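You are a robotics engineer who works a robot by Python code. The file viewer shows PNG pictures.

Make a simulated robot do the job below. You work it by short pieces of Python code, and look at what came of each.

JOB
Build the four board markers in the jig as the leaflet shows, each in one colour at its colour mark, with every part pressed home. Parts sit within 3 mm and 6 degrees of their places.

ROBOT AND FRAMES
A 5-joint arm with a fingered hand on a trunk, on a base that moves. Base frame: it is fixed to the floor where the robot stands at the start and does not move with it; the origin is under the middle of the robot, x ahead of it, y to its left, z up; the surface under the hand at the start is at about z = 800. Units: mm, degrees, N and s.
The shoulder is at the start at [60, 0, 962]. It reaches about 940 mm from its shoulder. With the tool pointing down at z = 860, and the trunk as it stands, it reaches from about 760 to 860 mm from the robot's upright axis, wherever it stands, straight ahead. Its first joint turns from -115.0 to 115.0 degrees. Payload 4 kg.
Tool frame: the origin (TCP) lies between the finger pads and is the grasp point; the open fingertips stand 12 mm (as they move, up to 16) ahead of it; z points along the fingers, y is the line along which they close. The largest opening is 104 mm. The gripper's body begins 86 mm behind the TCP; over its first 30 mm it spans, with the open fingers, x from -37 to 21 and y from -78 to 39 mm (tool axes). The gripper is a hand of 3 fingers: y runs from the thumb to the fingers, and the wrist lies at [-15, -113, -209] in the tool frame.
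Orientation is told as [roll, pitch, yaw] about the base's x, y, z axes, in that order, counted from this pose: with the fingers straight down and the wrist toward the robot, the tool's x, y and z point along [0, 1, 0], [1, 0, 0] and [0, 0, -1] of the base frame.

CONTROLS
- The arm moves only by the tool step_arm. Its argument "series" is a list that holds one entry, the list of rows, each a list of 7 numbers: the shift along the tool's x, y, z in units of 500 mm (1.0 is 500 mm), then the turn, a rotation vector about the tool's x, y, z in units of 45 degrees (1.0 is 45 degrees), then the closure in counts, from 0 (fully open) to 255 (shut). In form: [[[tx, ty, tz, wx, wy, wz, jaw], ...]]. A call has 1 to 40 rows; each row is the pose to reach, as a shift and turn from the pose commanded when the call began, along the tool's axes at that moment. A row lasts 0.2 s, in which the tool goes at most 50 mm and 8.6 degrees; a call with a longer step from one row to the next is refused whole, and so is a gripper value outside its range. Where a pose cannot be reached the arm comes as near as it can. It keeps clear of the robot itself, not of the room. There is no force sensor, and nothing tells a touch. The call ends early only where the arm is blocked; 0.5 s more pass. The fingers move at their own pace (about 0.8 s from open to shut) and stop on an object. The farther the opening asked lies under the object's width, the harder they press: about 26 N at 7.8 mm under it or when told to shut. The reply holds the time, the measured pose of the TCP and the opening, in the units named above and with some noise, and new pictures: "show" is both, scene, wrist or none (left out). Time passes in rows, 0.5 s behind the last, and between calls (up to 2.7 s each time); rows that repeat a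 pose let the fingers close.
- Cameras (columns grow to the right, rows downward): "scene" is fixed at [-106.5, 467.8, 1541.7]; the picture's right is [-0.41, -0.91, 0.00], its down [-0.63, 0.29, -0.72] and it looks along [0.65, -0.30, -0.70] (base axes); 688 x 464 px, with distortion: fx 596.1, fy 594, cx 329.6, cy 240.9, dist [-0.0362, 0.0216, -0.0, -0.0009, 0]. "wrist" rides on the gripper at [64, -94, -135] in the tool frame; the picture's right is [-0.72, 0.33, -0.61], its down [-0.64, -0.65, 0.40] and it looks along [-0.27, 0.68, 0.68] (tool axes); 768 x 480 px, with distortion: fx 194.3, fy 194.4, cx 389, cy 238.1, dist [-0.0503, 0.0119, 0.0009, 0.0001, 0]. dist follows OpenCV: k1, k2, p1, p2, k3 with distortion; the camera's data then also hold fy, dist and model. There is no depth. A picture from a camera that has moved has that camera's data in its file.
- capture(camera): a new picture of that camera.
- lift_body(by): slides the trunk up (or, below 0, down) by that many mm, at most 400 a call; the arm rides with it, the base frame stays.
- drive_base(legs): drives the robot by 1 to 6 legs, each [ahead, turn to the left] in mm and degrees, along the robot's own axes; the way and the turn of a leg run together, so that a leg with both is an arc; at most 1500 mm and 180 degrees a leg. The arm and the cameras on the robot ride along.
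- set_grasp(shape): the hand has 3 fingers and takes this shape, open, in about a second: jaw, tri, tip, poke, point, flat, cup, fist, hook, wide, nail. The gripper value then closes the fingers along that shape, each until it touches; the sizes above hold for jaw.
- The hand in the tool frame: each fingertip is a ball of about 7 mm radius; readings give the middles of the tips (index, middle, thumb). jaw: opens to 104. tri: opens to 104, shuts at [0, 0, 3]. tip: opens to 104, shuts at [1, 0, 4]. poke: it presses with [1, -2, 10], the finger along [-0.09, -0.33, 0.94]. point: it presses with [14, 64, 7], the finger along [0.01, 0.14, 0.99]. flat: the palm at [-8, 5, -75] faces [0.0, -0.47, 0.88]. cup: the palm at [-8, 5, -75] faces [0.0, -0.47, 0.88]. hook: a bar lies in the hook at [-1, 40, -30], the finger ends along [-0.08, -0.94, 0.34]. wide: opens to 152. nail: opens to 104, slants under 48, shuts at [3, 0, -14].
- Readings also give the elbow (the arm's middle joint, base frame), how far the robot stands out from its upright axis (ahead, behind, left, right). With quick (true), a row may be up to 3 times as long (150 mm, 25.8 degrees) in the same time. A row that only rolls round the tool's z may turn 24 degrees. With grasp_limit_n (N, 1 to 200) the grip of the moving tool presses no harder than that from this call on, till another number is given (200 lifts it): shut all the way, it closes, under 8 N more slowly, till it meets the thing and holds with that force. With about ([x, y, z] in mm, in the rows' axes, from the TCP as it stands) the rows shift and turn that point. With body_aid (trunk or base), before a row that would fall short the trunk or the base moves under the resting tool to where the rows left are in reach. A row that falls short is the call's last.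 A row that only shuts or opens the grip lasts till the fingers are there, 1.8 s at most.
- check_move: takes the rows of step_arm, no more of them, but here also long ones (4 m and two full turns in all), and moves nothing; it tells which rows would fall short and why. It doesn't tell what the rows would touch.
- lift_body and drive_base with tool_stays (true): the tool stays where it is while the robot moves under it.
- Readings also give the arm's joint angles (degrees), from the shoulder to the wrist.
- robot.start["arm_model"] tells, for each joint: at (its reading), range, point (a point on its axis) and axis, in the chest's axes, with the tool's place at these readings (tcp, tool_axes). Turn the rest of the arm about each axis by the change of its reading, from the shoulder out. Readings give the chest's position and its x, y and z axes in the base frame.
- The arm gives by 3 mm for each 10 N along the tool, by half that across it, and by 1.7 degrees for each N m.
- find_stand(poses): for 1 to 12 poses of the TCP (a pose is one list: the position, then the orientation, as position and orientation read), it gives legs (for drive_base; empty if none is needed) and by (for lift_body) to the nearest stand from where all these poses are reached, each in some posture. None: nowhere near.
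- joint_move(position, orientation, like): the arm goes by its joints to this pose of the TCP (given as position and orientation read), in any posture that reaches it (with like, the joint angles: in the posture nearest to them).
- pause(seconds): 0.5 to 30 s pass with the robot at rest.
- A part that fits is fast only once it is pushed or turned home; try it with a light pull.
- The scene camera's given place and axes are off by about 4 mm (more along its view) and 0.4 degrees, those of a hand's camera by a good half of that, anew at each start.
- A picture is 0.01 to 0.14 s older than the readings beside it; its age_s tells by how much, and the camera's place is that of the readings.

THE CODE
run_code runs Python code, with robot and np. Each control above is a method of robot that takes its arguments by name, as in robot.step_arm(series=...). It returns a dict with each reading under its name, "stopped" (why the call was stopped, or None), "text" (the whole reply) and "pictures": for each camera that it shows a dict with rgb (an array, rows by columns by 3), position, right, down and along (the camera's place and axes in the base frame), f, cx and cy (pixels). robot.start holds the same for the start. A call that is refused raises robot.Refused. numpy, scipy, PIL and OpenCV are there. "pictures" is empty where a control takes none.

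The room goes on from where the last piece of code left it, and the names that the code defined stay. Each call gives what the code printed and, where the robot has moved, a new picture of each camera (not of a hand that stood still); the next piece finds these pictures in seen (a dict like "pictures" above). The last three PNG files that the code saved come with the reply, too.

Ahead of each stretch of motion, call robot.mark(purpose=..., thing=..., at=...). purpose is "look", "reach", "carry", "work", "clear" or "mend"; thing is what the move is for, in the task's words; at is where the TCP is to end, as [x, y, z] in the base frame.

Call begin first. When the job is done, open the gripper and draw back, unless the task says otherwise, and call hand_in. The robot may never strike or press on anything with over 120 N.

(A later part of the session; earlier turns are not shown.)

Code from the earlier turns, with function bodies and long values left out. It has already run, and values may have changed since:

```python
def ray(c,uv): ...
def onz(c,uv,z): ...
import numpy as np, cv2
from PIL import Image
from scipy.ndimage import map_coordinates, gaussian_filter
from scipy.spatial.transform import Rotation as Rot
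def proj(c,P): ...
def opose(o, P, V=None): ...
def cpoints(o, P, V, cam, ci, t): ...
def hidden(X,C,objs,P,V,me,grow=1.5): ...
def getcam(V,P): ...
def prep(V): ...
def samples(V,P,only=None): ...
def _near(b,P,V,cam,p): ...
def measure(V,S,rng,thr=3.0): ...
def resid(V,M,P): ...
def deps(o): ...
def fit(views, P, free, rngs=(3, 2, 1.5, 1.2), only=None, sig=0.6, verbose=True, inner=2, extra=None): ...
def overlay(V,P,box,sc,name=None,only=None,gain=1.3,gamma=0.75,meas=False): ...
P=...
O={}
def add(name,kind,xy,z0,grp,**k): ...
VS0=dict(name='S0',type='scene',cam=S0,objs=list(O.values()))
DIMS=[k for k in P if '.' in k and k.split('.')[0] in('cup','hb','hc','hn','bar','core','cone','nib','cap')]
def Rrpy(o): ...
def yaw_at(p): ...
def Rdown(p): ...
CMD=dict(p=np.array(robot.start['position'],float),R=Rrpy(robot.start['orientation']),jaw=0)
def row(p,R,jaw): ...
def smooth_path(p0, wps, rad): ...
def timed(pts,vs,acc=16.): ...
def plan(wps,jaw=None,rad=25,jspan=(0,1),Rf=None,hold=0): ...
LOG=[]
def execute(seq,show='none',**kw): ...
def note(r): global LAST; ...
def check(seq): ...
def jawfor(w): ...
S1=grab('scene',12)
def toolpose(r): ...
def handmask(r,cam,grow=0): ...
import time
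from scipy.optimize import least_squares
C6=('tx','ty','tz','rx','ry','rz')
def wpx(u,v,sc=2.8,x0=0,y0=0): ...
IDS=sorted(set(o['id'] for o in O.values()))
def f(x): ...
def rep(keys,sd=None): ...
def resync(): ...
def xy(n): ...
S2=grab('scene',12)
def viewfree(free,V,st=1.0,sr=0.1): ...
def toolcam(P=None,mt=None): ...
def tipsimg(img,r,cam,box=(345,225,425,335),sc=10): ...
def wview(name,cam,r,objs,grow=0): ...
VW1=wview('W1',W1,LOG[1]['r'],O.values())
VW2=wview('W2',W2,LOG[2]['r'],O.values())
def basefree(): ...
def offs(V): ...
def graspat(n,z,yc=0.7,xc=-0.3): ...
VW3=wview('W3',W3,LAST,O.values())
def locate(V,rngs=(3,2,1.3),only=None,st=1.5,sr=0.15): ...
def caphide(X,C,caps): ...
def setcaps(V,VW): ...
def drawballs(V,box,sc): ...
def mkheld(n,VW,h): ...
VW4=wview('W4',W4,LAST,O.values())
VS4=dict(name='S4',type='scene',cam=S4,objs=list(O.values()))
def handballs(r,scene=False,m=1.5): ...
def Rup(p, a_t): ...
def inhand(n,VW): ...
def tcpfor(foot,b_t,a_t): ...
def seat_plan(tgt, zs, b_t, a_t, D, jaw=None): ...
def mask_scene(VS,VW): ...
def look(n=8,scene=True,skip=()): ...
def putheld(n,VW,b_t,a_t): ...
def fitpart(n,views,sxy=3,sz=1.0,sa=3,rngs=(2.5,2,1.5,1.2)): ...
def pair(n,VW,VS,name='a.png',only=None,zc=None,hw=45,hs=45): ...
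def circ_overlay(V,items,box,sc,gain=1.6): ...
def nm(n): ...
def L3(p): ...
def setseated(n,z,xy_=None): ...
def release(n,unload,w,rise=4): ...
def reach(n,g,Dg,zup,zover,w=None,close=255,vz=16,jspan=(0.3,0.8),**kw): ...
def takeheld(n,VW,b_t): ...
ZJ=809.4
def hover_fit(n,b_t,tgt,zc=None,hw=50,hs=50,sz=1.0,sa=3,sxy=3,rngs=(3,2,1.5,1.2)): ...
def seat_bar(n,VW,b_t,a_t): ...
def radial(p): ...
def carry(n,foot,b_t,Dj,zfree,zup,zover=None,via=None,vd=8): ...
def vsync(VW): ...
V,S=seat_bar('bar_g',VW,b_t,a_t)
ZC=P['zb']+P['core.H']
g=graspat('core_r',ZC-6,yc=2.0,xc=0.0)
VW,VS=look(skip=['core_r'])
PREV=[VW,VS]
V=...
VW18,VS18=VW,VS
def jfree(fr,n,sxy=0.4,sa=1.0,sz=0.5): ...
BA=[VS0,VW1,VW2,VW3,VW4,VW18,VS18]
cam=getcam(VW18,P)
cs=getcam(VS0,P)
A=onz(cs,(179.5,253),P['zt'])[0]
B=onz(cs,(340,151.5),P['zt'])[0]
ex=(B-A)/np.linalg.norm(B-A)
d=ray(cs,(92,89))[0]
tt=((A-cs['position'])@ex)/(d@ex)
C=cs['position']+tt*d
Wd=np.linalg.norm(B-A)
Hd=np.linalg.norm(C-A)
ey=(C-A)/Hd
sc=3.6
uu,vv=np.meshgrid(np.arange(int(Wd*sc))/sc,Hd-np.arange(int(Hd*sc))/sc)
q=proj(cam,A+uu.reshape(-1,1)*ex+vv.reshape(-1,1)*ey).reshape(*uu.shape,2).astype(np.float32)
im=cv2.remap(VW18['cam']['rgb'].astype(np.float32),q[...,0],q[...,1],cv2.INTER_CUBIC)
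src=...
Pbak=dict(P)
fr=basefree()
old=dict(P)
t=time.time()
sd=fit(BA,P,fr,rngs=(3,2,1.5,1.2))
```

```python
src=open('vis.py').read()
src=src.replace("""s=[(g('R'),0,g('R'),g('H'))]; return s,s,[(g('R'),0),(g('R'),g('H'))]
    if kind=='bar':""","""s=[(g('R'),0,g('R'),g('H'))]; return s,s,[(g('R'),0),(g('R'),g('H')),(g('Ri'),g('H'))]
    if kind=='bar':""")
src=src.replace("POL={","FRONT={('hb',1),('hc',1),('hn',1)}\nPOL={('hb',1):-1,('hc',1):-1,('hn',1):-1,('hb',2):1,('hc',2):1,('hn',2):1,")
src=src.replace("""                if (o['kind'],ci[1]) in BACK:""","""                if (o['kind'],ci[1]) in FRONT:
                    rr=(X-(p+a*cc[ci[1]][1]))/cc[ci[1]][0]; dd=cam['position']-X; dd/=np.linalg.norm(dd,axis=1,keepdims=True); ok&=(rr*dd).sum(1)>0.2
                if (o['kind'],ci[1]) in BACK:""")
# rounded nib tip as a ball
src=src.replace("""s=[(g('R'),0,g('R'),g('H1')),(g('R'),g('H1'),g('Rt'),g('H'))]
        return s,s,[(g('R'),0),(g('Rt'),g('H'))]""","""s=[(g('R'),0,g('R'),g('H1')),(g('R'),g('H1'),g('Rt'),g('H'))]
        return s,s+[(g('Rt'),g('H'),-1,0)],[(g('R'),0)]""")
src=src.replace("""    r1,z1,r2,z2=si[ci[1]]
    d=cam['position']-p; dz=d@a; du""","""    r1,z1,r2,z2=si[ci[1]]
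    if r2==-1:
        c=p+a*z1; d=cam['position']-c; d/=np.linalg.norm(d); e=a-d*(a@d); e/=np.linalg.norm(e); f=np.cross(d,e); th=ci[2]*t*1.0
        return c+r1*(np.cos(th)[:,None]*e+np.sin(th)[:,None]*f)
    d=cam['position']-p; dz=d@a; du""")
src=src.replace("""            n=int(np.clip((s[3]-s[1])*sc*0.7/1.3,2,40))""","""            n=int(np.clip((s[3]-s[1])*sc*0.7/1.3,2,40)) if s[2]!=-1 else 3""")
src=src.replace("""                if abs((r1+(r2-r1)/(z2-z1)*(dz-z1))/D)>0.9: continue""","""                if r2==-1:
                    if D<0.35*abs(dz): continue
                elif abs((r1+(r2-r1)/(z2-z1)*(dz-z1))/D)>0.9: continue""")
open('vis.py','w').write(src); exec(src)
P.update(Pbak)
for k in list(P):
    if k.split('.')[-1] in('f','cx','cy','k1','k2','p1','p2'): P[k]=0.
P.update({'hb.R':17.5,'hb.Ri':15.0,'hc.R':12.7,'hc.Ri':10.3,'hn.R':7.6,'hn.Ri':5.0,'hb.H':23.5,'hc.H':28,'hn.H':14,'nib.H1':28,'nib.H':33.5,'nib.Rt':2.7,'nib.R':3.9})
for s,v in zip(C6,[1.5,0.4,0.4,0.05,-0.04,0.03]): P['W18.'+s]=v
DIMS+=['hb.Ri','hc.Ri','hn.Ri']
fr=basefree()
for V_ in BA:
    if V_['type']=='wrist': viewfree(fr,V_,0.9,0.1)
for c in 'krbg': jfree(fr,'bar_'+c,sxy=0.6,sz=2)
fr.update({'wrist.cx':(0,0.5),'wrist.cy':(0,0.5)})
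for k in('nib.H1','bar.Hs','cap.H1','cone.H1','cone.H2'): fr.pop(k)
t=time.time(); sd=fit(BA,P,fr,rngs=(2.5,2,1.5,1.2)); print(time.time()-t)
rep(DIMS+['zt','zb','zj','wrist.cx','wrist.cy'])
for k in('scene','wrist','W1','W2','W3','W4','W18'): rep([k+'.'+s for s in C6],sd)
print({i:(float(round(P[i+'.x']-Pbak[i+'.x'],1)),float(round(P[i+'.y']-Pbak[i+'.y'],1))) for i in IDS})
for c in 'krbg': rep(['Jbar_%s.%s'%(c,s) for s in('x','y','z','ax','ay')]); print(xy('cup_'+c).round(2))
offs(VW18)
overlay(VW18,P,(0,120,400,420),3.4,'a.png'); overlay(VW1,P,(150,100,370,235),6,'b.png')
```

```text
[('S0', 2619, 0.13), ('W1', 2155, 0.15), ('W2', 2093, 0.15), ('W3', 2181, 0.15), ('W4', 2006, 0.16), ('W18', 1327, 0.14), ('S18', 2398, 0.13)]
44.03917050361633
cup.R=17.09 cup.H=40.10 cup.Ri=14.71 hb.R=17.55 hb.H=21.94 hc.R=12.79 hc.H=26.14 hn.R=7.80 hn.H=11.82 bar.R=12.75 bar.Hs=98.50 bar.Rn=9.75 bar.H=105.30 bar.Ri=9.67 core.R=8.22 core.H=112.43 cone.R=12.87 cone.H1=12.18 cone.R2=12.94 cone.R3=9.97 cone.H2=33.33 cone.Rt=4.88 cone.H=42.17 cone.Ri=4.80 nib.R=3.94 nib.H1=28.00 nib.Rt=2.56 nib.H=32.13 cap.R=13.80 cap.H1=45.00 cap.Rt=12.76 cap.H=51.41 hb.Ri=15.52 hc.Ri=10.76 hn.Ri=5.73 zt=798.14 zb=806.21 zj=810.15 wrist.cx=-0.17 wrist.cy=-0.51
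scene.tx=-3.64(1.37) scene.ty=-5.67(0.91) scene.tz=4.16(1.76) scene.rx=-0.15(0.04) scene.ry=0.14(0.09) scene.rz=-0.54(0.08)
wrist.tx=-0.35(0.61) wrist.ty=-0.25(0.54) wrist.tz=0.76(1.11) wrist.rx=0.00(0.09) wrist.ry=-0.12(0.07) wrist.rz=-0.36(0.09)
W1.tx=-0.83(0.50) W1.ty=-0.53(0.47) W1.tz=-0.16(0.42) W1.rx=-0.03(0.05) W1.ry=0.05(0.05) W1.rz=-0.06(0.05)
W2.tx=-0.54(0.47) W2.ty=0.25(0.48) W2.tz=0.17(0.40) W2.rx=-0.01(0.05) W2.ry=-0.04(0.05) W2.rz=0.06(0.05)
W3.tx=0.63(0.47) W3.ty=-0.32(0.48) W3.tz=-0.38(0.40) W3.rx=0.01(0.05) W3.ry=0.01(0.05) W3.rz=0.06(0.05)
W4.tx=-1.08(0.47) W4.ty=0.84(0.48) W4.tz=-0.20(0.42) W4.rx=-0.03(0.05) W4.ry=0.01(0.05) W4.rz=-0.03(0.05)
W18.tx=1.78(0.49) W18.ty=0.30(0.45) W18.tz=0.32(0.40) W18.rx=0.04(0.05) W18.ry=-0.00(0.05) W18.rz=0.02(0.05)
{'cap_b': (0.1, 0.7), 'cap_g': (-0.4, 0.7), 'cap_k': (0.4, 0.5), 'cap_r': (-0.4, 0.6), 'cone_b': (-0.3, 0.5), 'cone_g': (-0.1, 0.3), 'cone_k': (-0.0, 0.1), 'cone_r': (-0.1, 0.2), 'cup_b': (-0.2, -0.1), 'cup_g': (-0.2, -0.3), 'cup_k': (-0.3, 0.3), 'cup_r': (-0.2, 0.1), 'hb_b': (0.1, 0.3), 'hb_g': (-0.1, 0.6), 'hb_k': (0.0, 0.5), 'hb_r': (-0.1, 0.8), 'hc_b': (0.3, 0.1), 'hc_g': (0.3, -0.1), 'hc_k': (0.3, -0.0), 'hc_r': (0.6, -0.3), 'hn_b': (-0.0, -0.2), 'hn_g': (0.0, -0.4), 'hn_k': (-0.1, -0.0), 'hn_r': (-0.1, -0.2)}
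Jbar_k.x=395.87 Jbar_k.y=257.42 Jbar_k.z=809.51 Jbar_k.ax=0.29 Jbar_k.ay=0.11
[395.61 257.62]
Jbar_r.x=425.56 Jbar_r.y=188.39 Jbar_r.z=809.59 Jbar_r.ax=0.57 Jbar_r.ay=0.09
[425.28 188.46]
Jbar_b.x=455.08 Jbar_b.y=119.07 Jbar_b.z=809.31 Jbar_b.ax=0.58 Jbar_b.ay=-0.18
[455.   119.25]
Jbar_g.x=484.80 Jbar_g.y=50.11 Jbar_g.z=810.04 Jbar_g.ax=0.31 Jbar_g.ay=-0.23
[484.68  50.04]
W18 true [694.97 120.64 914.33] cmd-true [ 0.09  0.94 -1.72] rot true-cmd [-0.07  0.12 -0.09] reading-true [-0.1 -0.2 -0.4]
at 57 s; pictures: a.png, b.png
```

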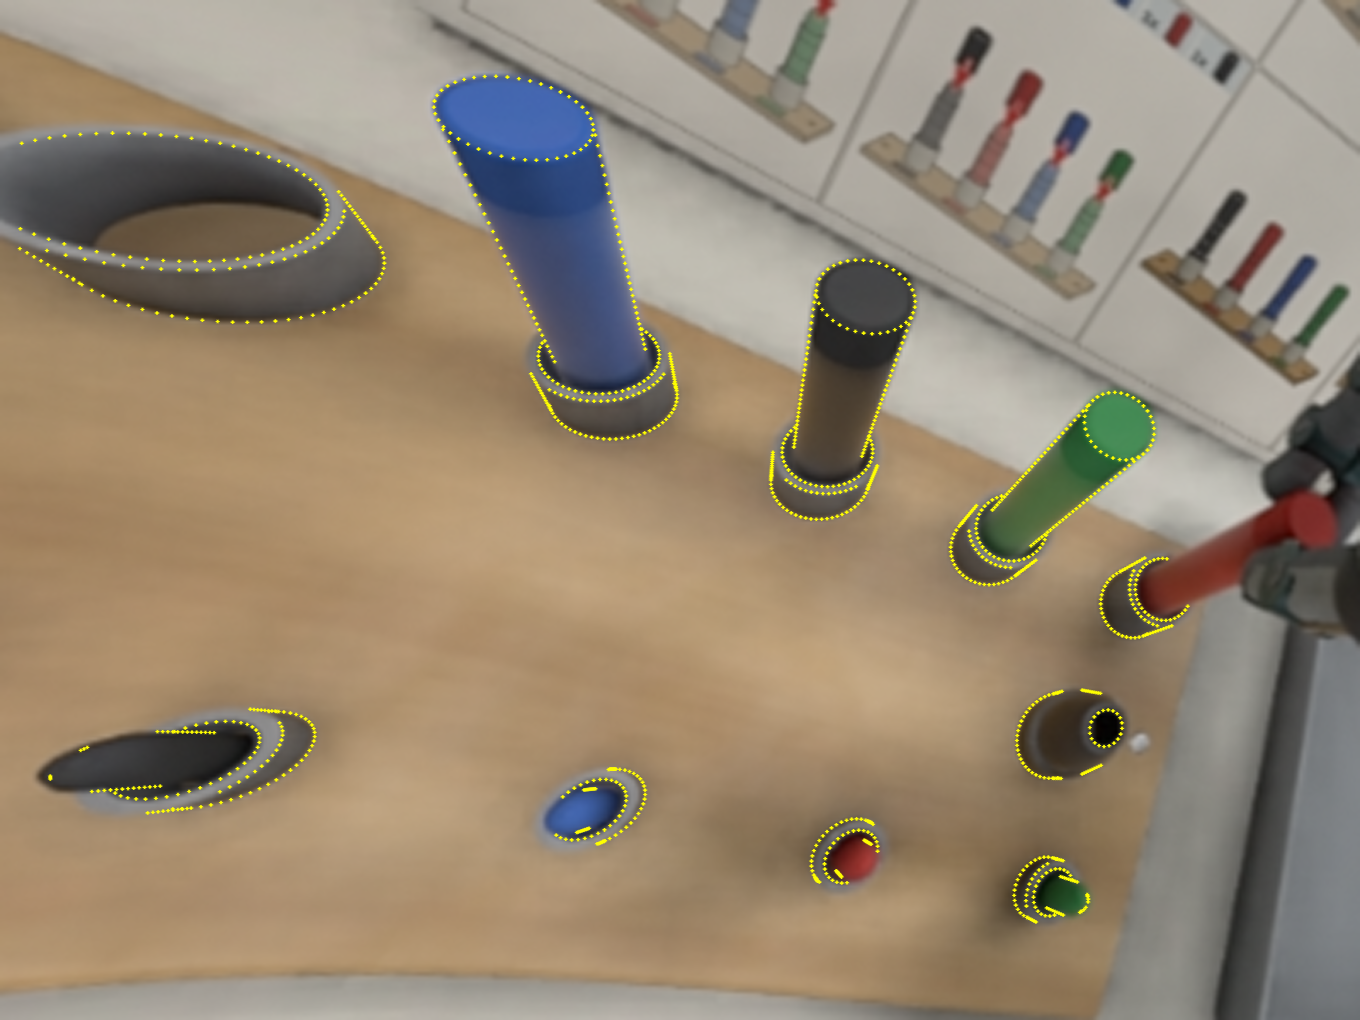

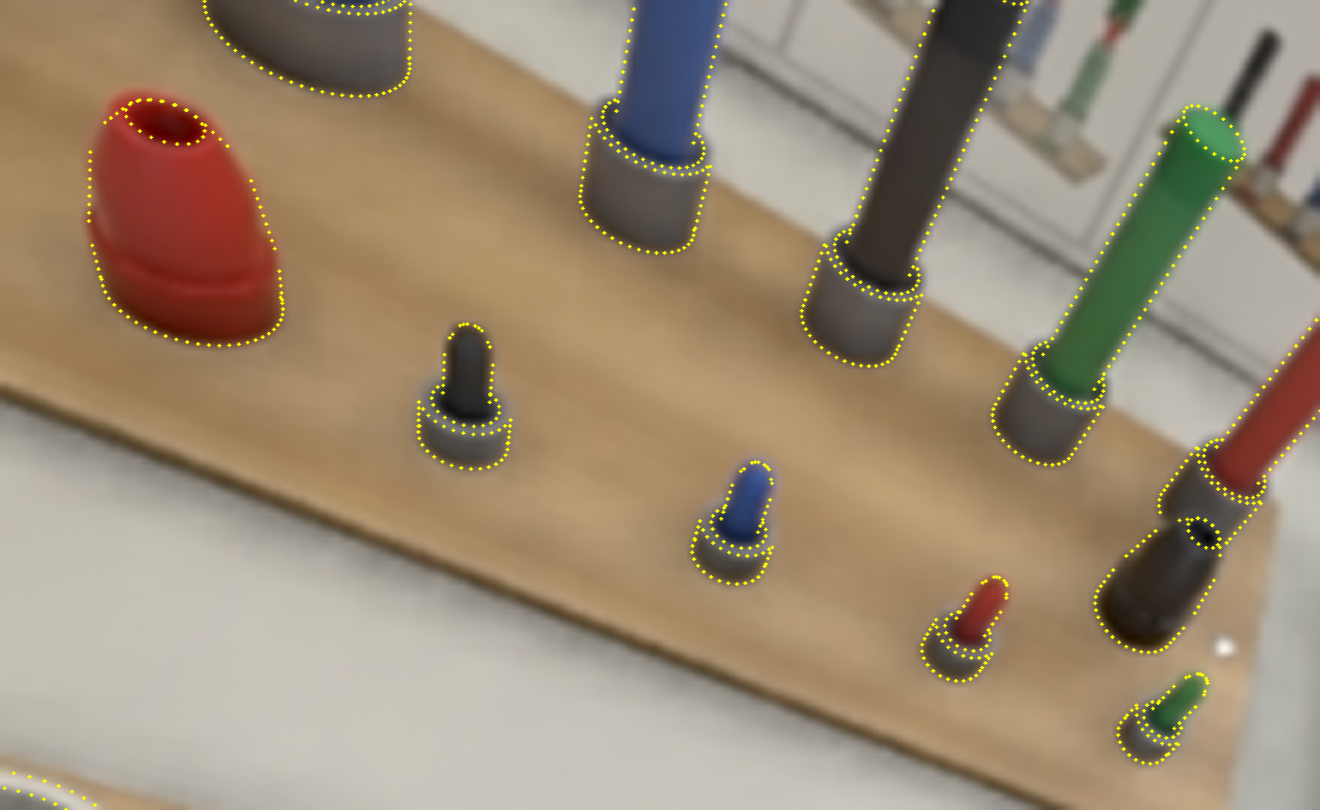

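```python
ZJ=P['zj']; rim=ZJ+P['cup.H']
for c in 'krbg': P['Jbar_%s.z'%c]=ZJ
def topof(n,h=None):
    p,a=opose(O[n],P); return p+a*(P[O[n]['kind']+'.H'] if h is None else h)
ALL=[]
def hover2(n,b_t,tn,hw=40,hs=40,sz=0.7,sa=3,sxy=3,rngs=(3,2,1.5,1.2),zc=0,extra_views=(),nfr=10,a0=None):
    # held part n and target tn, both fitted from the two cameras
    takeheld(n,PREV[0],b_t); O[n]['gone']=True
    VW,VS=look(n=nfr); O[n].pop('gone'); takeheld(n,VW,b_t)
    if a0 is not None: putheld(n,VW,b_t,a0)
    for V in(VW,VS): V['objs'].append(dict(O[n]))
    fitpart(n,[VW,VS],sz=sz,sa=sa,sxy=sxy,rngs=rngs)
    fr=jfree({},tn,sxy=0.4,sa=1.0,sz=0.2); sd=fit([VW,VS]+list(extra_views),P,fr,rngs=(2,1.5,1.2),only=[tn]); rep(fr,sd)
    b,a=inhand(n,VW); print('in hand',b.round(2),np.degrees(a[:2]).round(2),'foot-mouth',(opose(O[n],P)[0]-topof(tn)).round(2))
    pair(n,VW,VS,zc=zc,hw=hw,hs=hs); ALL.append((VW,VS)); return VW,VS,b,a
for o in VS18['objs']:
    if o['name']=='core_r': o['nofit']=True
b_t=np.array([0,2.0,108.1]); m=topof('bar_r')
carry('core_r',m+[0,0,7],b_t,np.array([0.3,0.5,-0.3]),32,1040,1050,via=None)
VW,VS,b_t,a_t=hover2('core_r',b_t,'bar_r',extra_views=[VS18],zc=45,hw=50,hs=58)
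```

```text
t 60.5 pos [425.3, 187.5, 1032.6] err [ 0.2 -0.7  2.4] rot [ 0.1 -0.  -0.3] w 7.3 tips [[9.7, 11.1, 3.7], [-8.6, 10.1, 2.5], [-0.1, -11.7, 2.4]] chest 962.1 stop None
[('W19', 1473, 0.19)]
   corr [0.05, -0.99, 1.29, 0.07, -0.01, 0.02]
W19 true [ 426.25  187.24 1032.51] cmd-true [-1.16  0.97 -2.28] rot true-cmd [ 0.13 -0.01 -0.15] reading-true [-0.9  0.3  0.1]
[('W19', 87, 0.1), ('S19', 93, 0.12)]
Hcore_r.x=423.31(0.32) Hcore_r.y=187.14(0.15) Hcore_r.z=924.50(0.40) Hcore_r.ax=4.04(0.26) Hcore_r.ay=1.42(0.16)
[('W19', 48, 0.11), ('S19', 62, 0.17), ('S18', 84, 0.12)]
Jbar_r.x=425.31(0.36) Jbar_r.y=188.43(0.28) Jbar_r.ax=0.56(0.23) Jbar_r.ay=0.14(0.20) Jbar_r.z=810.07(0.19)
in hand [  1.16  -2.7  108.01] [-0.44  4.25] foot-mouth [-3.04 -1.55  9.15]
at 60 s; pictures: scene, wrist, a.png
```

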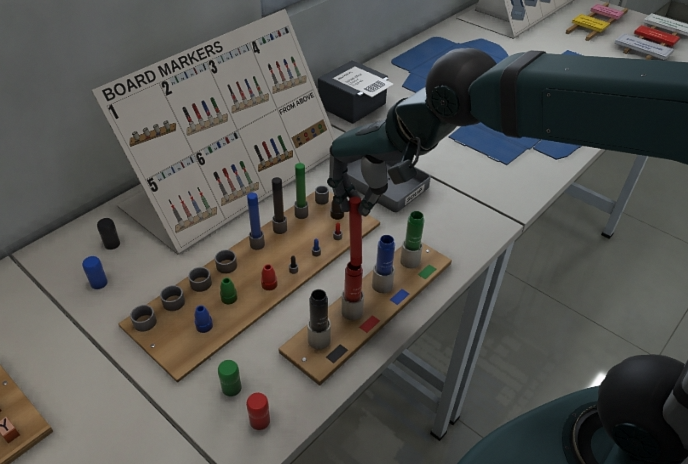

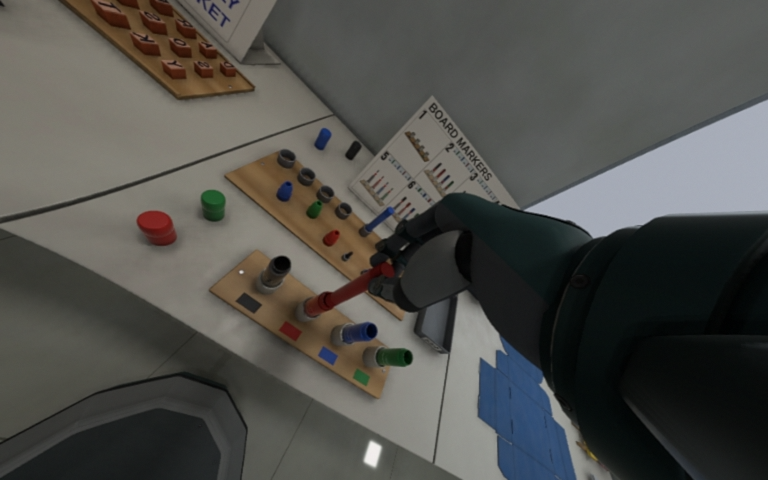

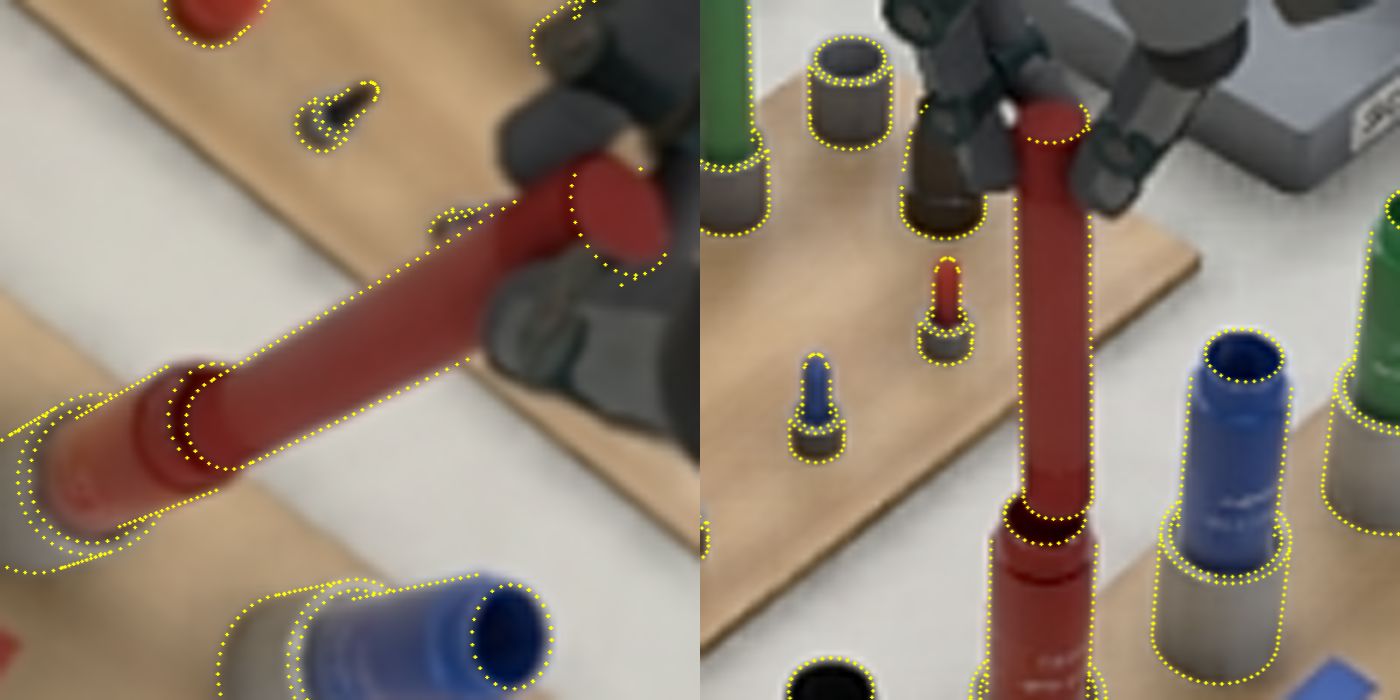

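```python
VS1=dict(name='S1',type='scene',cam=S1,objs=[]); VS2=dict(name='S2',type='scene',cam=S2,objs=[])
prs=[(VS1,VW1),(VS2,VW2),(VS4,VW4),(VS18,VW18),(VS,VW),(VW1,VW1),(VW2,VW2),(VW4,VW4),(VW,VW)]
FD=[np.array([0,-.5,.86]),np.array([0,-.5,.86]),np.array([0,.6,.8])]
def ballpts(V,Wv,i,dl,rad,th):
    cam=getcam(V,P); getcam(Wv,P); c=Wv['_pt']+Wv['_Rt']@(np.array(Wv['r']['fingertips'][i])+dl); a=Wv['_Rt']@FD[i]
    d=cam['position']-c; d/=np.linalg.norm(d); e=a-d*(a@d); e/=np.linalg.norm(e); f=np.cross(d,e)
    return proj(cam,c+rad*(np.cos(th)[:,None]*e+np.sin(th)[:,None]*f)),proj(cam,c)[0]
x=np.array([0,0.5,0.5,6,7.]); th=np.linspace(-1.5,1.5,15)
for rng in(2.5,2,1.5,1.2):
    MM=[]
    for V_,Wv in prs:
        Y=prep(V_)[0]
        for i in range(3):
            if V_['type']=='wrist' and i==2: continue
            if i==1 and Wv not in(VW1,VW2) if False else (i==1 and Wv['name'] not in('W1','W2')): continue
            u,c=ballpts(V_,Wv,i,x[:3],x[3+(i==2)],th); n=(u-c)/np.linalg.norm(u-c,axis=1,keepdims=True); s=np.arange(-rng,rng+.01,.1)
            q=u[:,None]+s[None,:,None]*n[:,None]; v=map_coordinates(Y,[q[...,1],q[...,0]],order=3,prefilter=False); g=np.gradient(v,.1,axis=1); j=g.argmax(1)
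            ok=(j>0)&(j<len(s)-1)&(g.max(1)>15)
            if ok.sum()>2: MM.append((V_,Wv,i,th[ok],(u+s[j][:,None]*n)[ok],n[ok]))
    def f(x): return np.concatenate([((ballpts(V_,Wv,i,x[:3],x[3+(i==2)],t)[0]-u)*n).sum(1) for V_,Wv,i,t,u,n in MM])
    sol=least_squares(f,x,loss='soft_l1',f_scale=0.4); x=sol.x; print(x.round(2),np.median(abs(sol.fun)).round(2),len(sol.fun))
print(np.sqrt(np.diag(np.linalg.inv(sol.jac.T@sol.jac))).round(2))
ims=[]
for V_,Wv in prs[:6]:
    c=np.round(proj(getcam(V_,P),Wv['_pt'])[0]).astype(int); h=28 if V_['type']=='scene' else 45; sc=460/(2*h)
    a=np.clip(V_['cam']['rgb'][c[1]-h:c[1]+h,c[0]-h:c[0]+h]*1.4/255,0,1)**.7*255; a=np.ascontiguousarray(np.clip(cv2.resize(a.astype(np.float32),(460,460),interpolation=cv2.INTER_CUBIC),0,255).astype(np.uint8))
    for i in range(3):
        for q in ballpts(V_,Wv,i,x[:3],x[3+(i==2)],np.linspace(-3.1,3.1,24))[0]: cv2.circle(a,tuple(((q-c+h+.5)*sc).astype(int)),1,(255,255,0),-1)
    ims.append(a)
Image.fromarray(np.vstack([np.hstack(ims[:3]),np.hstack(ims[3:])])).save('a.png')
```

```text
[0.26 2.38 2.01 6.79 8.1 ] 0.32 185
[0.19 2.44 2.23 6.79 8.05] 0.36 187
[0.27 2.29 2.06 6.8  8.09] 0.31 184
[0.37 2.16 1.82 6.8  8.11] 0.31 180
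[0.64 1.   1.22 0.24 0.45]
at 60 s; pictures: a.png
```

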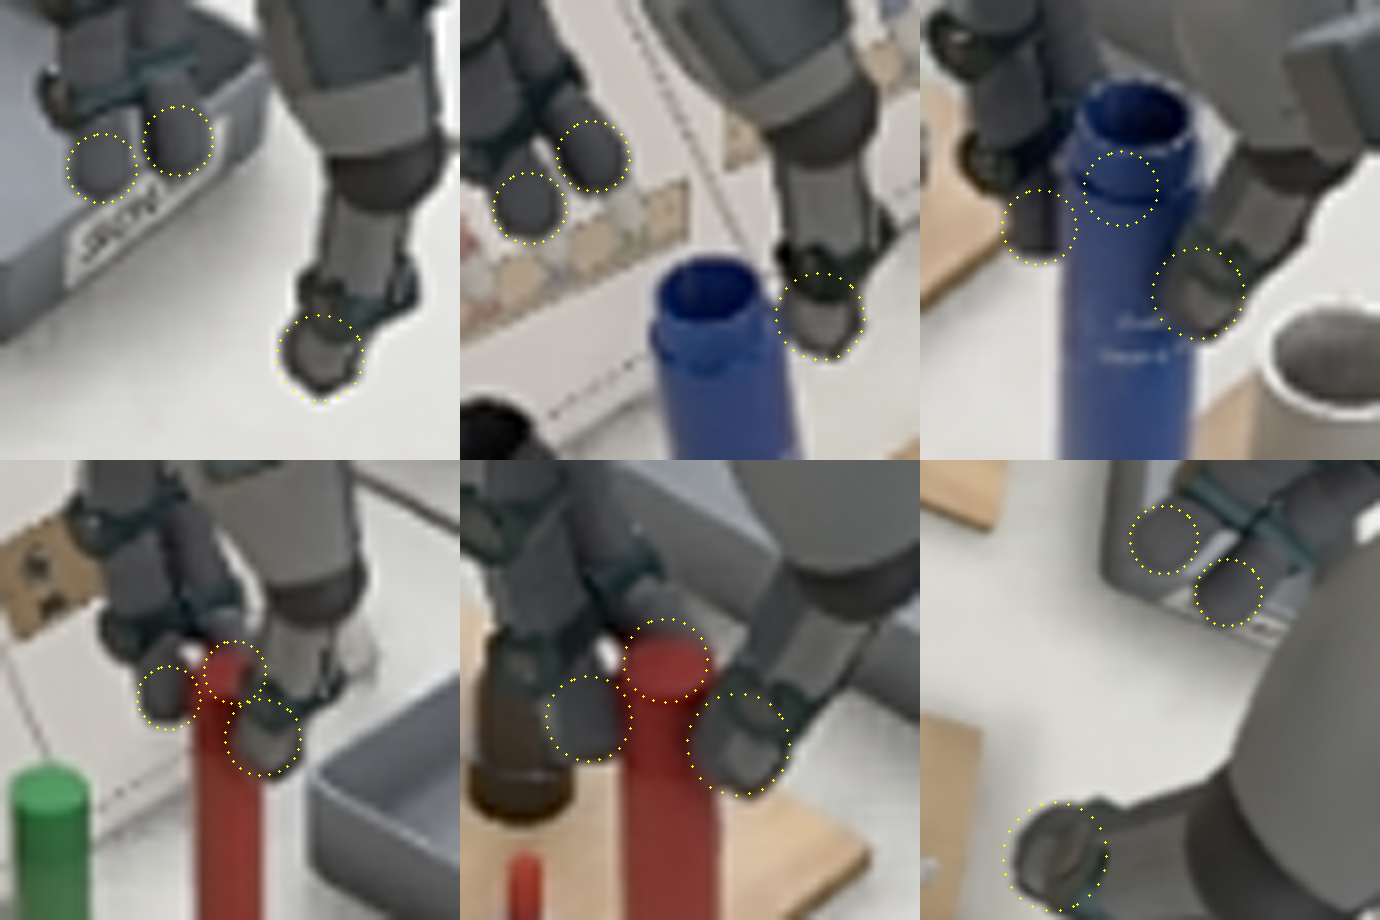

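```python
TIPOFF=np.array([0.3,2.2,1.9])
_hb=handballs
def handballs(r,scene=False,m=1.2): 
    B=_hb(r,scene,m); B[:,:3]+=TIPOFF; return B
def relook(n,b_t,a_t,tn,ev=(),**k): return hover2(n,b_t,tn,a0=a_t,extra_views=ev,**k)
m=topof('bar_r'); robot.mark(purpose='work',thing=nm('core_r'),at=L3(m+[0,0,13]))
execute(seat_plan(m[:2],[(m[2]+2.5,3)],b_t,a_t,VW['D']))
VW,VS,b_t,a_t=relook('core_r',b_t,a_t,'bar_r',ev=[VS18,VW,VS],zc=45,hw=50,hs=58)
```

```text
t 61.7 pos [423.1, 186.1, 1023.7] err [ 2.6 -0.9  0.2] rot [-0.2  0.4 -0.4] w 7.5 tips [[8.5, 11.0, 4.7], [-8.6, 10.1, 2.5], [-0.1, -11.7, 2.4]] chest 962.1 stop None
[('W20', 1467, 0.21)]
   corr [0.1, -2.85, 0.5, 0.02, 0.06, -0.02]
W20 true [ 423.88  187.   1024.72] cmd-true [-3.35  0.05 -1.23] rot true-cmd [-0.05  0.52 -0.3 ] reading-true [-0.8 -0.9 -1. ]
[('W20', 90, 0.15), ('S20', 95, 0.12)]
Hcore_r.x=425.38(0.35) Hcore_r.y=191.55(0.16) Hcore_r.z=917.39(0.39) Hcore_r.ax=1.48(0.26) Hcore_r.ay=-1.01(0.15)
[('W20', 53, 0.17), ('S20', 53, 0.15), ('S18', 84, 0.13), ('W19', 44, 0.15), ('S19', 52, 0.2)]
Jbar_r.x=425.36(0.35) Jbar_r.y=188.45(0.26) Jbar_r.ax=0.59(0.23) Jbar_r.ay=0.07(0.18) Jbar_r.z=809.99(0.19)
in hand [  4.27  -4.64 107.25] [-2.    5.14] foot-mouth [-1.07  2.98  2.12]
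at 62 s; pictures: scene, wrist, a.png
```

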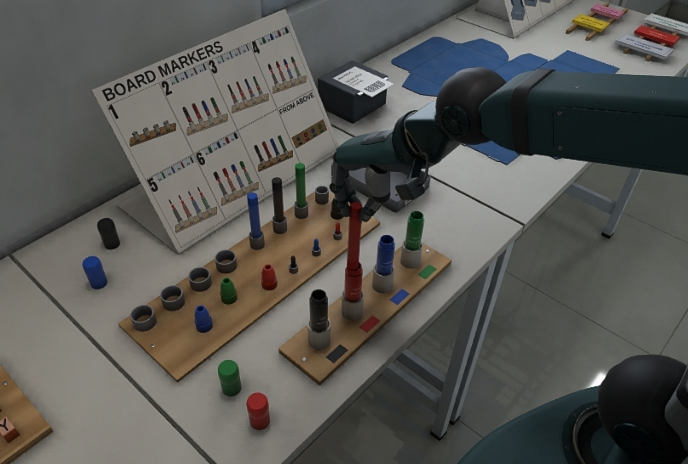

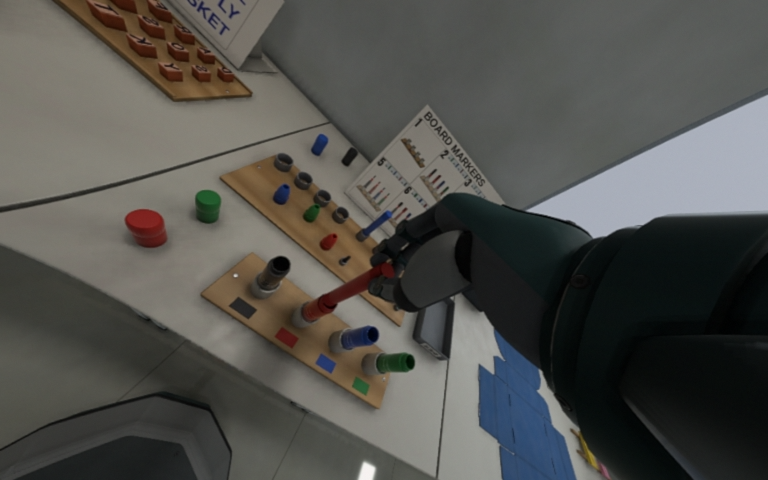

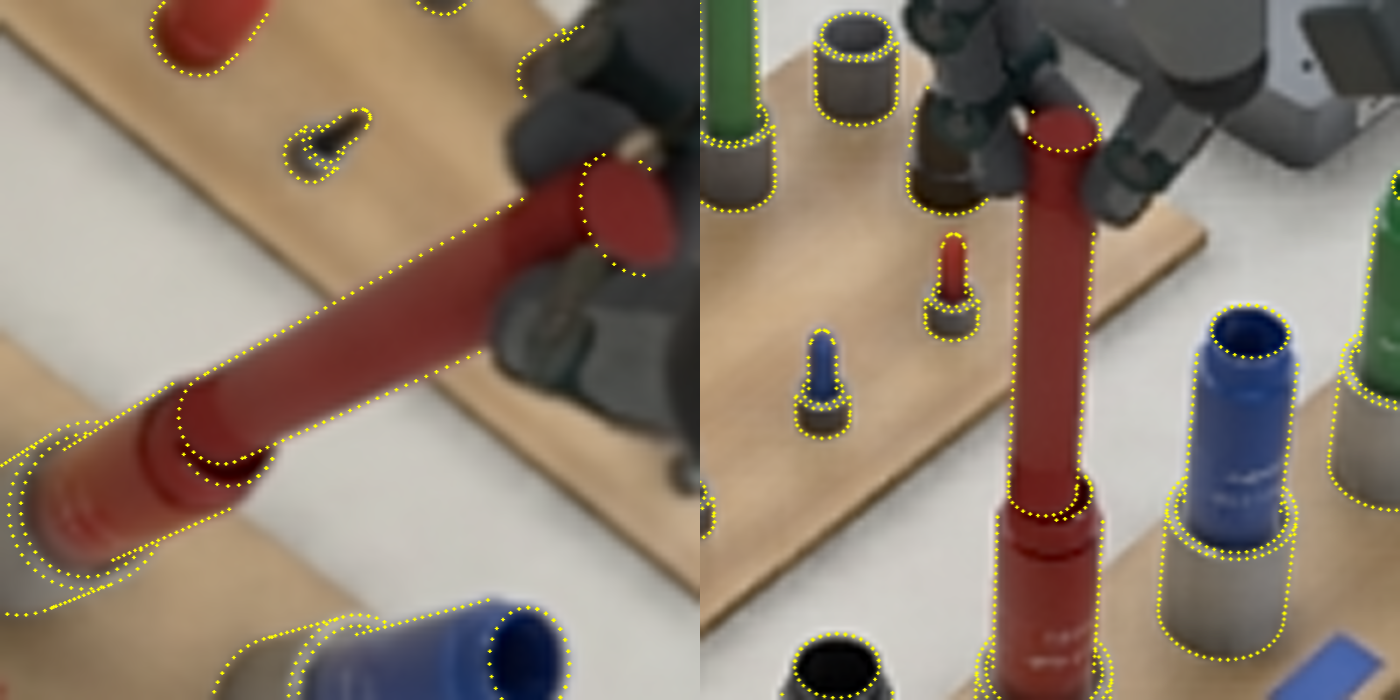

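```python
am=robot.start['arm_model']
def fk(q,chest=np.array([0.,0,962.3])):
    T=np.eye(4)
    for k in range(7):
        ax=np.array(am['axis'][k])
        if not ax.any(): continue
        pt=np.array(am['point'][k]); R=Rot.from_rotvec(ax/np.linalg.norm(ax)*np.radians(q[k]-am['at'][k])).as_matrix()
        A=np.eye(4); A[:3,:3]=R; A[:3,3]=pt-R@pt; T=T@A
    U,_,Vt=np.linalg.svd(np.array(am['tool_axes']).T)
    return T[:3,:3]@np.array(am['tcp'])+T[:3,3]+chest, T[:3,:3]@(U@Vt)
JI=[0,1,3,5,6]
def ik(p,R,q0=None):
    q=np.array(q0 if q0 is not None else [-yaw_at(p),10,0,110,0,23,0],float)
    def f(x):
        q[JI]=x; a,b=fk(q); return np.r_[a-p,np.degrees(Rot.from_matrix(b@R.T).as_rotvec())*2]
    return least_squares(f,q[JI]).x
np.set_printoptions(linewidth=200,suppress=True)
prev=None
for k,L in enumerate(LOG[1:]):
    qc=ik(L['cp'],L['cR']); qr=np.array(L['r']['joint angles'])[JI]
    pf,Rf_=fk(np.array(L['r']['joint angles']),np.array(L['r']['chest position']))
    print(k+1,L['r']['time_s'],L['cp'].round(0),'move',(qc-prev).round(1) if prev is not None else '','err',(qr-qc).round(2),'fk-read',(pf-L['r']['position']).round(1)); prev=qc
```

```text
1 3.6 [495.  30. 935.] move  err [ 0.07  0.11 -0.01 -0.2   0.11] fk-read [ 0.2 -1.5 -0. ]
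2 6.3 [605. 340. 928.] move [-28.7  33.1 -41.8   8.7   0. ] err [-0.17 -0.58  0.6   0.08  0.21] fk-read [0.3 1.4 1.1]
3 8.7 [607. 338. 886.] move [ 0.2  2.7  3.1 -5.7  0. ] err [-0.11 -0.63  0.81 -0.08  0.01] fk-read [ 1.9 -0.3 -0.1]
4 11.4 [456. 120. 938.] move [ 15.6 -39.8  42.2  -2.3  -0. ] err [-0.01 -0.69  0.36  0.42 -0.29] fk-read [-0.5 -1.4 -0.8]
5 13.0 [455. 118. 917.] move [ 0.3  0.5  4.4 -7.7  1.1] err [-0.   -0.43  0.08  0.68  0.04] fk-read [ 1.1 -0.7 -0.2]
6 14.9 [454. 118. 884.] move [-0.   3.7  2.9 -6.6 -0. ] err [ 0.03 -0.79 -0.25  1.07  0.04] fk-read [ 0.7 -0.9  0.8]
7 15.7 [454. 118. 891.] move [ 0.  -0.9 -0.5  1.4  0. ] err [ 0.03 -0.51 -0.02  0.77  0.04] fk-read [0.9 0.7 0.1]
8 16.8 [454. 119. 879.] move [-0.   1.6  0.8 -2.4  0. ] err [ 0.07 -1.19 -0.37  1.39  0.04] fk-read [ 1.1  0.7 -2.2]
9 18.6 [454. 119. 890.] move [-0.  -1.5 -0.8  2.3 -0. ] err [ 0.17 -0.63  0.17  0.69  0.04] fk-read [-1.5  0.5 -0.2]
10 23.0 [582. 386. 886.] move [-20.6  37.5 -50.7  15.9  -1.1] err [-0.03 -0.4   0.45  0.14 -0.09] fk-read [-0.5  1.1 -0.7]
11 25.4 [397. 256. 936.] move [ -0.  -39.   42.4  -3.4  -0. ] err [ 0.01 -0.52  0.34  0.38 -0.09] fk-read [ 0.3 -0.6 -0.5]
12 27.7 [398. 258. 882.] move [ -0.3   5.7   4.5 -10.3  -1. ] err [-0.04 -0.88 -0.13  0.87  0.16] fk-read [0.  0.9 0.1]
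13 29.5 [398. 258. 891.] move [-0.  -1.  -0.7  1.7 -0. ] err [-0.04 -0.54  0.23  0.37  0.06] fk-read [ 0.3  1.5 -0.2]
14 34.2 [539. 489. 886.] move [ -8.8  40.1 -55.9  16.    1. ] err [-0.09 -0.35  0.24  0.31 -0.09] fk-read [0.5 0.4 1.1]
15 37.3 [427. 188. 938.] move [ 19.2 -46.9  53.9  -7.   -0. ] err [ 0.16 -0.78  0.57  0.21 -0.39] fk-read [ 0.6  0.  -0.7]
16 39.5 [429. 191. 884.] move [-0.4  6.1  3.9 -9.8 -1.6] err [ 0.05 -0.91 -0.15  0.95  0.01] fk-read [-0.1  0.6 -0.7]
17 41.2 [429. 191. 893.] move [-0.  -1.  -0.7  1.7 -0. ] err [-0.05 -0.37  0.04  0.42  0.01] fk-read [ 0.2  1.3 -0.4]
18 45.7 [561. 439. 886.] move [-14.5  38.8 -52.   13.    1.6] err [-0.17 -0.42  0.44  0.28 -0.19] fk-read [0.1 0.3 0.6]
19 49.1 [487.  51. 938.] move [ 35.2 -40.8  45.9  -5.   -0. ] err [ 0.05 -0.31 -0.02  0.52 -0.39] fk-read [ 0.7  0.4 -0.2]
20 51.4 [482.  51. 882.] move [ -0.2   4.3   6.5 -12.1  -0.6] err [ 0.14 -0.63 -0.28  0.4   0.3 ] fk-read [ 0.8  1.2 -0.2]
21 53.1 [482.  51. 891.] move [-0.  -1.1 -0.7  1.7 -0. ] err [ 0.14 -0.08 -0.02 -0.12  0.3 ] fk-read [-1.2 -0.4 -0.7]
22 57.2 [695. 122. 913.] move [ -4.6  32.7 -48.3  16.9   0.6] err [ 0.11 -0.26 -0.13  0.49  0.01] fk-read [-1.1 -0.2  1.5]
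23 60.5 [ 425.  188. 1030.] move [-15.7 -44.4  34.5   9.9  -0. ] err [ 0.17 -0.03 -0.27  0.2   0.11] fk-read [ 0.1 -0.2 -0.5]
24 61.7 [ 421.  187. 1023.] move [-0.2 -3.   5.  -6.3 -0.7] err [ 0.16  0.73 -0.95  0.68  0.28] fk-read [-0.1  1.3  0.9]
at 62 s; pictures: none, as the robot has not moved
```

```python
r=robot.pause(seconds=0.5); note(r); print(r['joint angles'])
VW,VS,b_t,a_t=relook('core_r',b_t,a_t,'bar_r',ev=[VS18,VW,VS],zc=45,hw=50,hs=58)
```

```text
t 62.2 pos [423.1, 186.1, 1023.8] err [ 2.6 -0.9  0.3] rot [-0.2  0.4 -0.4] w 7.5 tips [[9.8, 12.8, 5.1], [-10.2, 4.3, 0.9], [4.5, -10.2, 2.0]] chest 962.1 stop None
[-25.2, -17.7, 0.0, 125.2, 0.0, 31.7, -0.4]
[('W21', 1457, 0.21)]
   corr [0.16, -2.85, 0.54, 0.03, 0.06, -0.02]
W21 true [ 423.93  186.99 1024.85] cmd-true [-3.39  0.06 -1.35] rot true-cmd [-0.04  0.53 -0.3 ] reading-true [-0.8 -0.9 -1. ]
[('W21', 93, 0.23), ('S21', 96, 0.13)]
Hcore_r.x=424.64(0.39) Hcore_r.y=187.90(0.18) Hcore_r.z=917.54(0.43) Hcore_r.ax=2.24(0.32) Hcore_r.ay=1.87(0.17)
[('W21', 47, 0.26), ('S21', 56, 0.17), ('S18', 84, 0.11), ('W20', 41, 0.2), ('S20', 53, 0.27)]
Jbar_r.x=425.35(0.36) Jbar_r.y=188.23(0.26) Jbar_r.ax=0.57(0.24) Jbar_r.ay=0.29(0.19) Jbar_r.z=809.91(0.19)
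in hand [  1.33  -6.93 107.09] [0.27 7.07] foot-mouth [-1.75 -0.85  2.34]
at 62 s; pictures: scene, wrist, a.png
```

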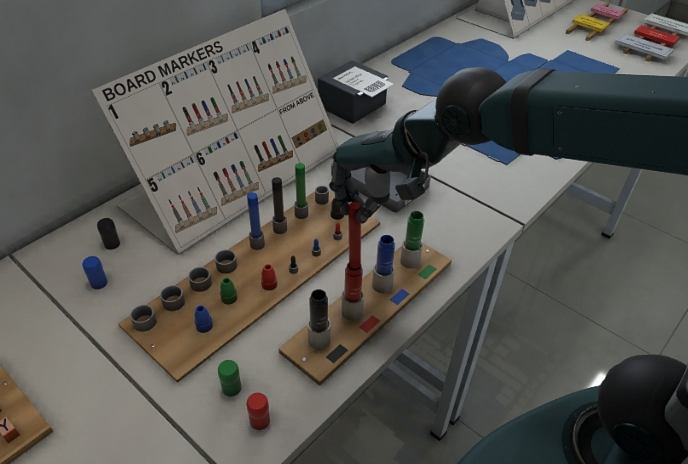

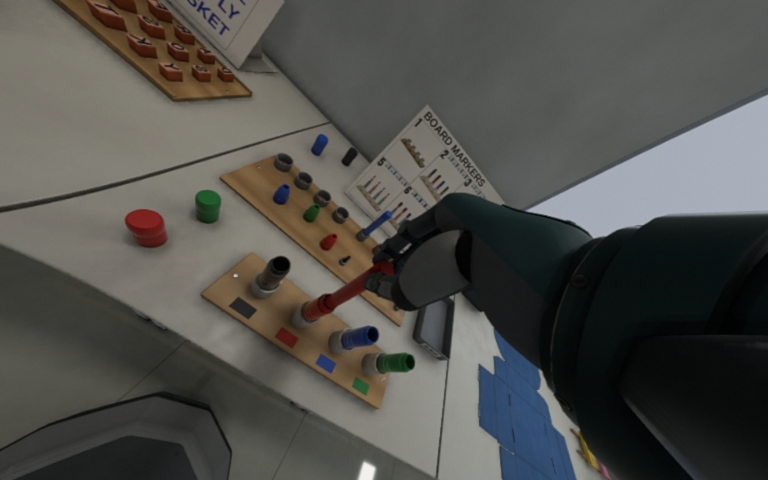

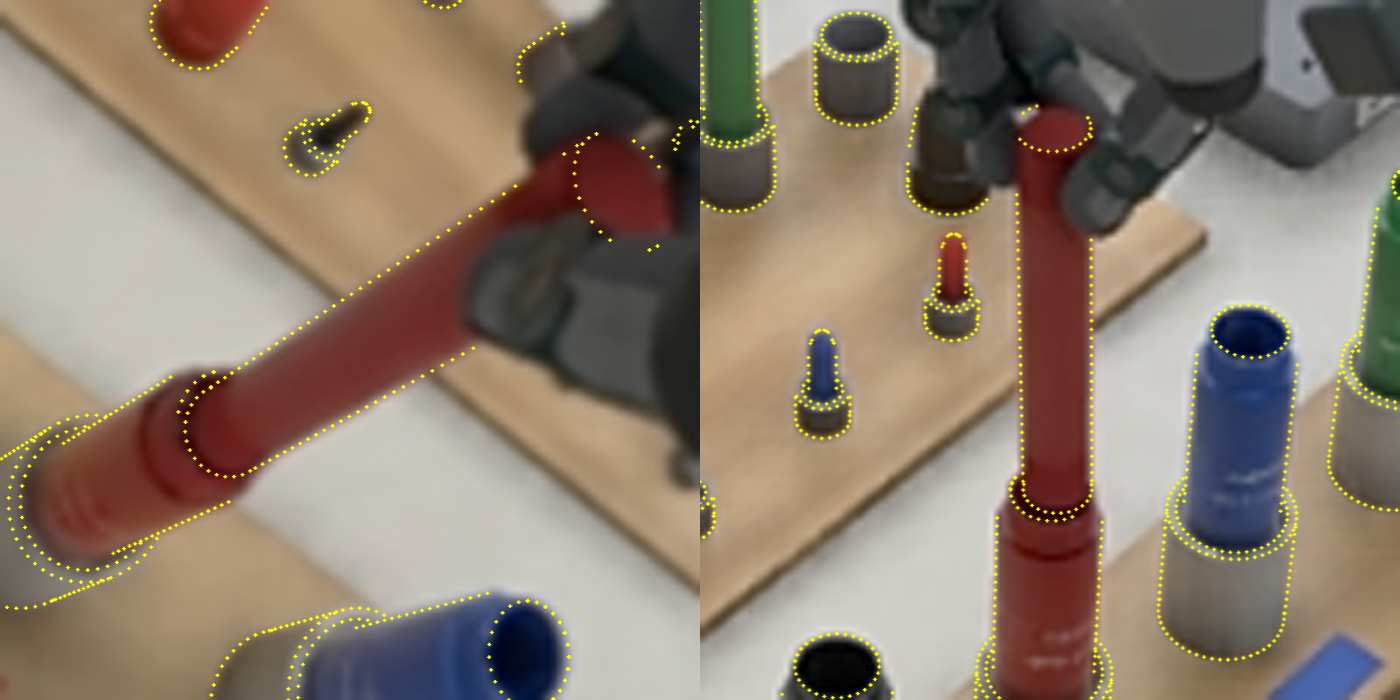

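```python
execute([(CMD['p']+[2.6,1.0,1.0],CMD['R'],255)],grasp_limit_n=7); print(LAST['joint angles'])
VW,VS,b_t,a_t=relook('core_r',b_t,a_t,'bar_r',ev=[VS18,VW,VS],zc=45,hw=50,hs=58,rngs=(4,3,2,1.5,1.2))
```

```text
t 62.9 pos [424.7, 187.9, 1025.9] err [ 1.6 -0.1  1.4] rot [-0.1  0.2 -0.2] w 3.6 tips [[12.9, 16.9, 6.0], [-9.9, -0.8, -1.4], [0.2, -6.3, 2.3]] chest 962.1 stop None
[-25.2, -17.7, 0.0, 125.2, 0.0, 31.4, -0.7]
[('W22', 1495, 0.2)]
   corr [0.17, -0.24, 0.71, 0.02, 0.09, 0.11]
W22 true [ 425.2   187.35 1025.33] cmd-true [-2.06  0.7  -0.83] rot true-cmd [-0.07  0.18 -0.12] reading-true [-0.5  0.6  0.6]
[('W22', 37, 0.41), ('S22', 43, 0.5)]
Hcore_r.x=423.47(0.42) Hcore_r.y=187.87(0.28) Hcore_r.z=917.89(0.59) Hcore_r.ax=4.49(0.55) Hcore_r.ay=1.23(0.30)
[('W22', 45, 0.18), ('S22', 55, 0.16), ('S18', 84, 0.11), ('W21', 44, 0.25), ('S21', 55, 0.16)]
Jbar_r.x=425.39(0.35) Jbar_r.y=188.28(0.25) Jbar_r.ax=0.59(0.24) Jbar_r.ay=0.23(0.18) Jbar_r.z=809.83(0.19)
in hand [  2.05  -9.3  107.03] [-1.28  8.79] foot-mouth [-3.   -0.82  2.77]
at 63 s; pictures: scene, wrist, a.png
```

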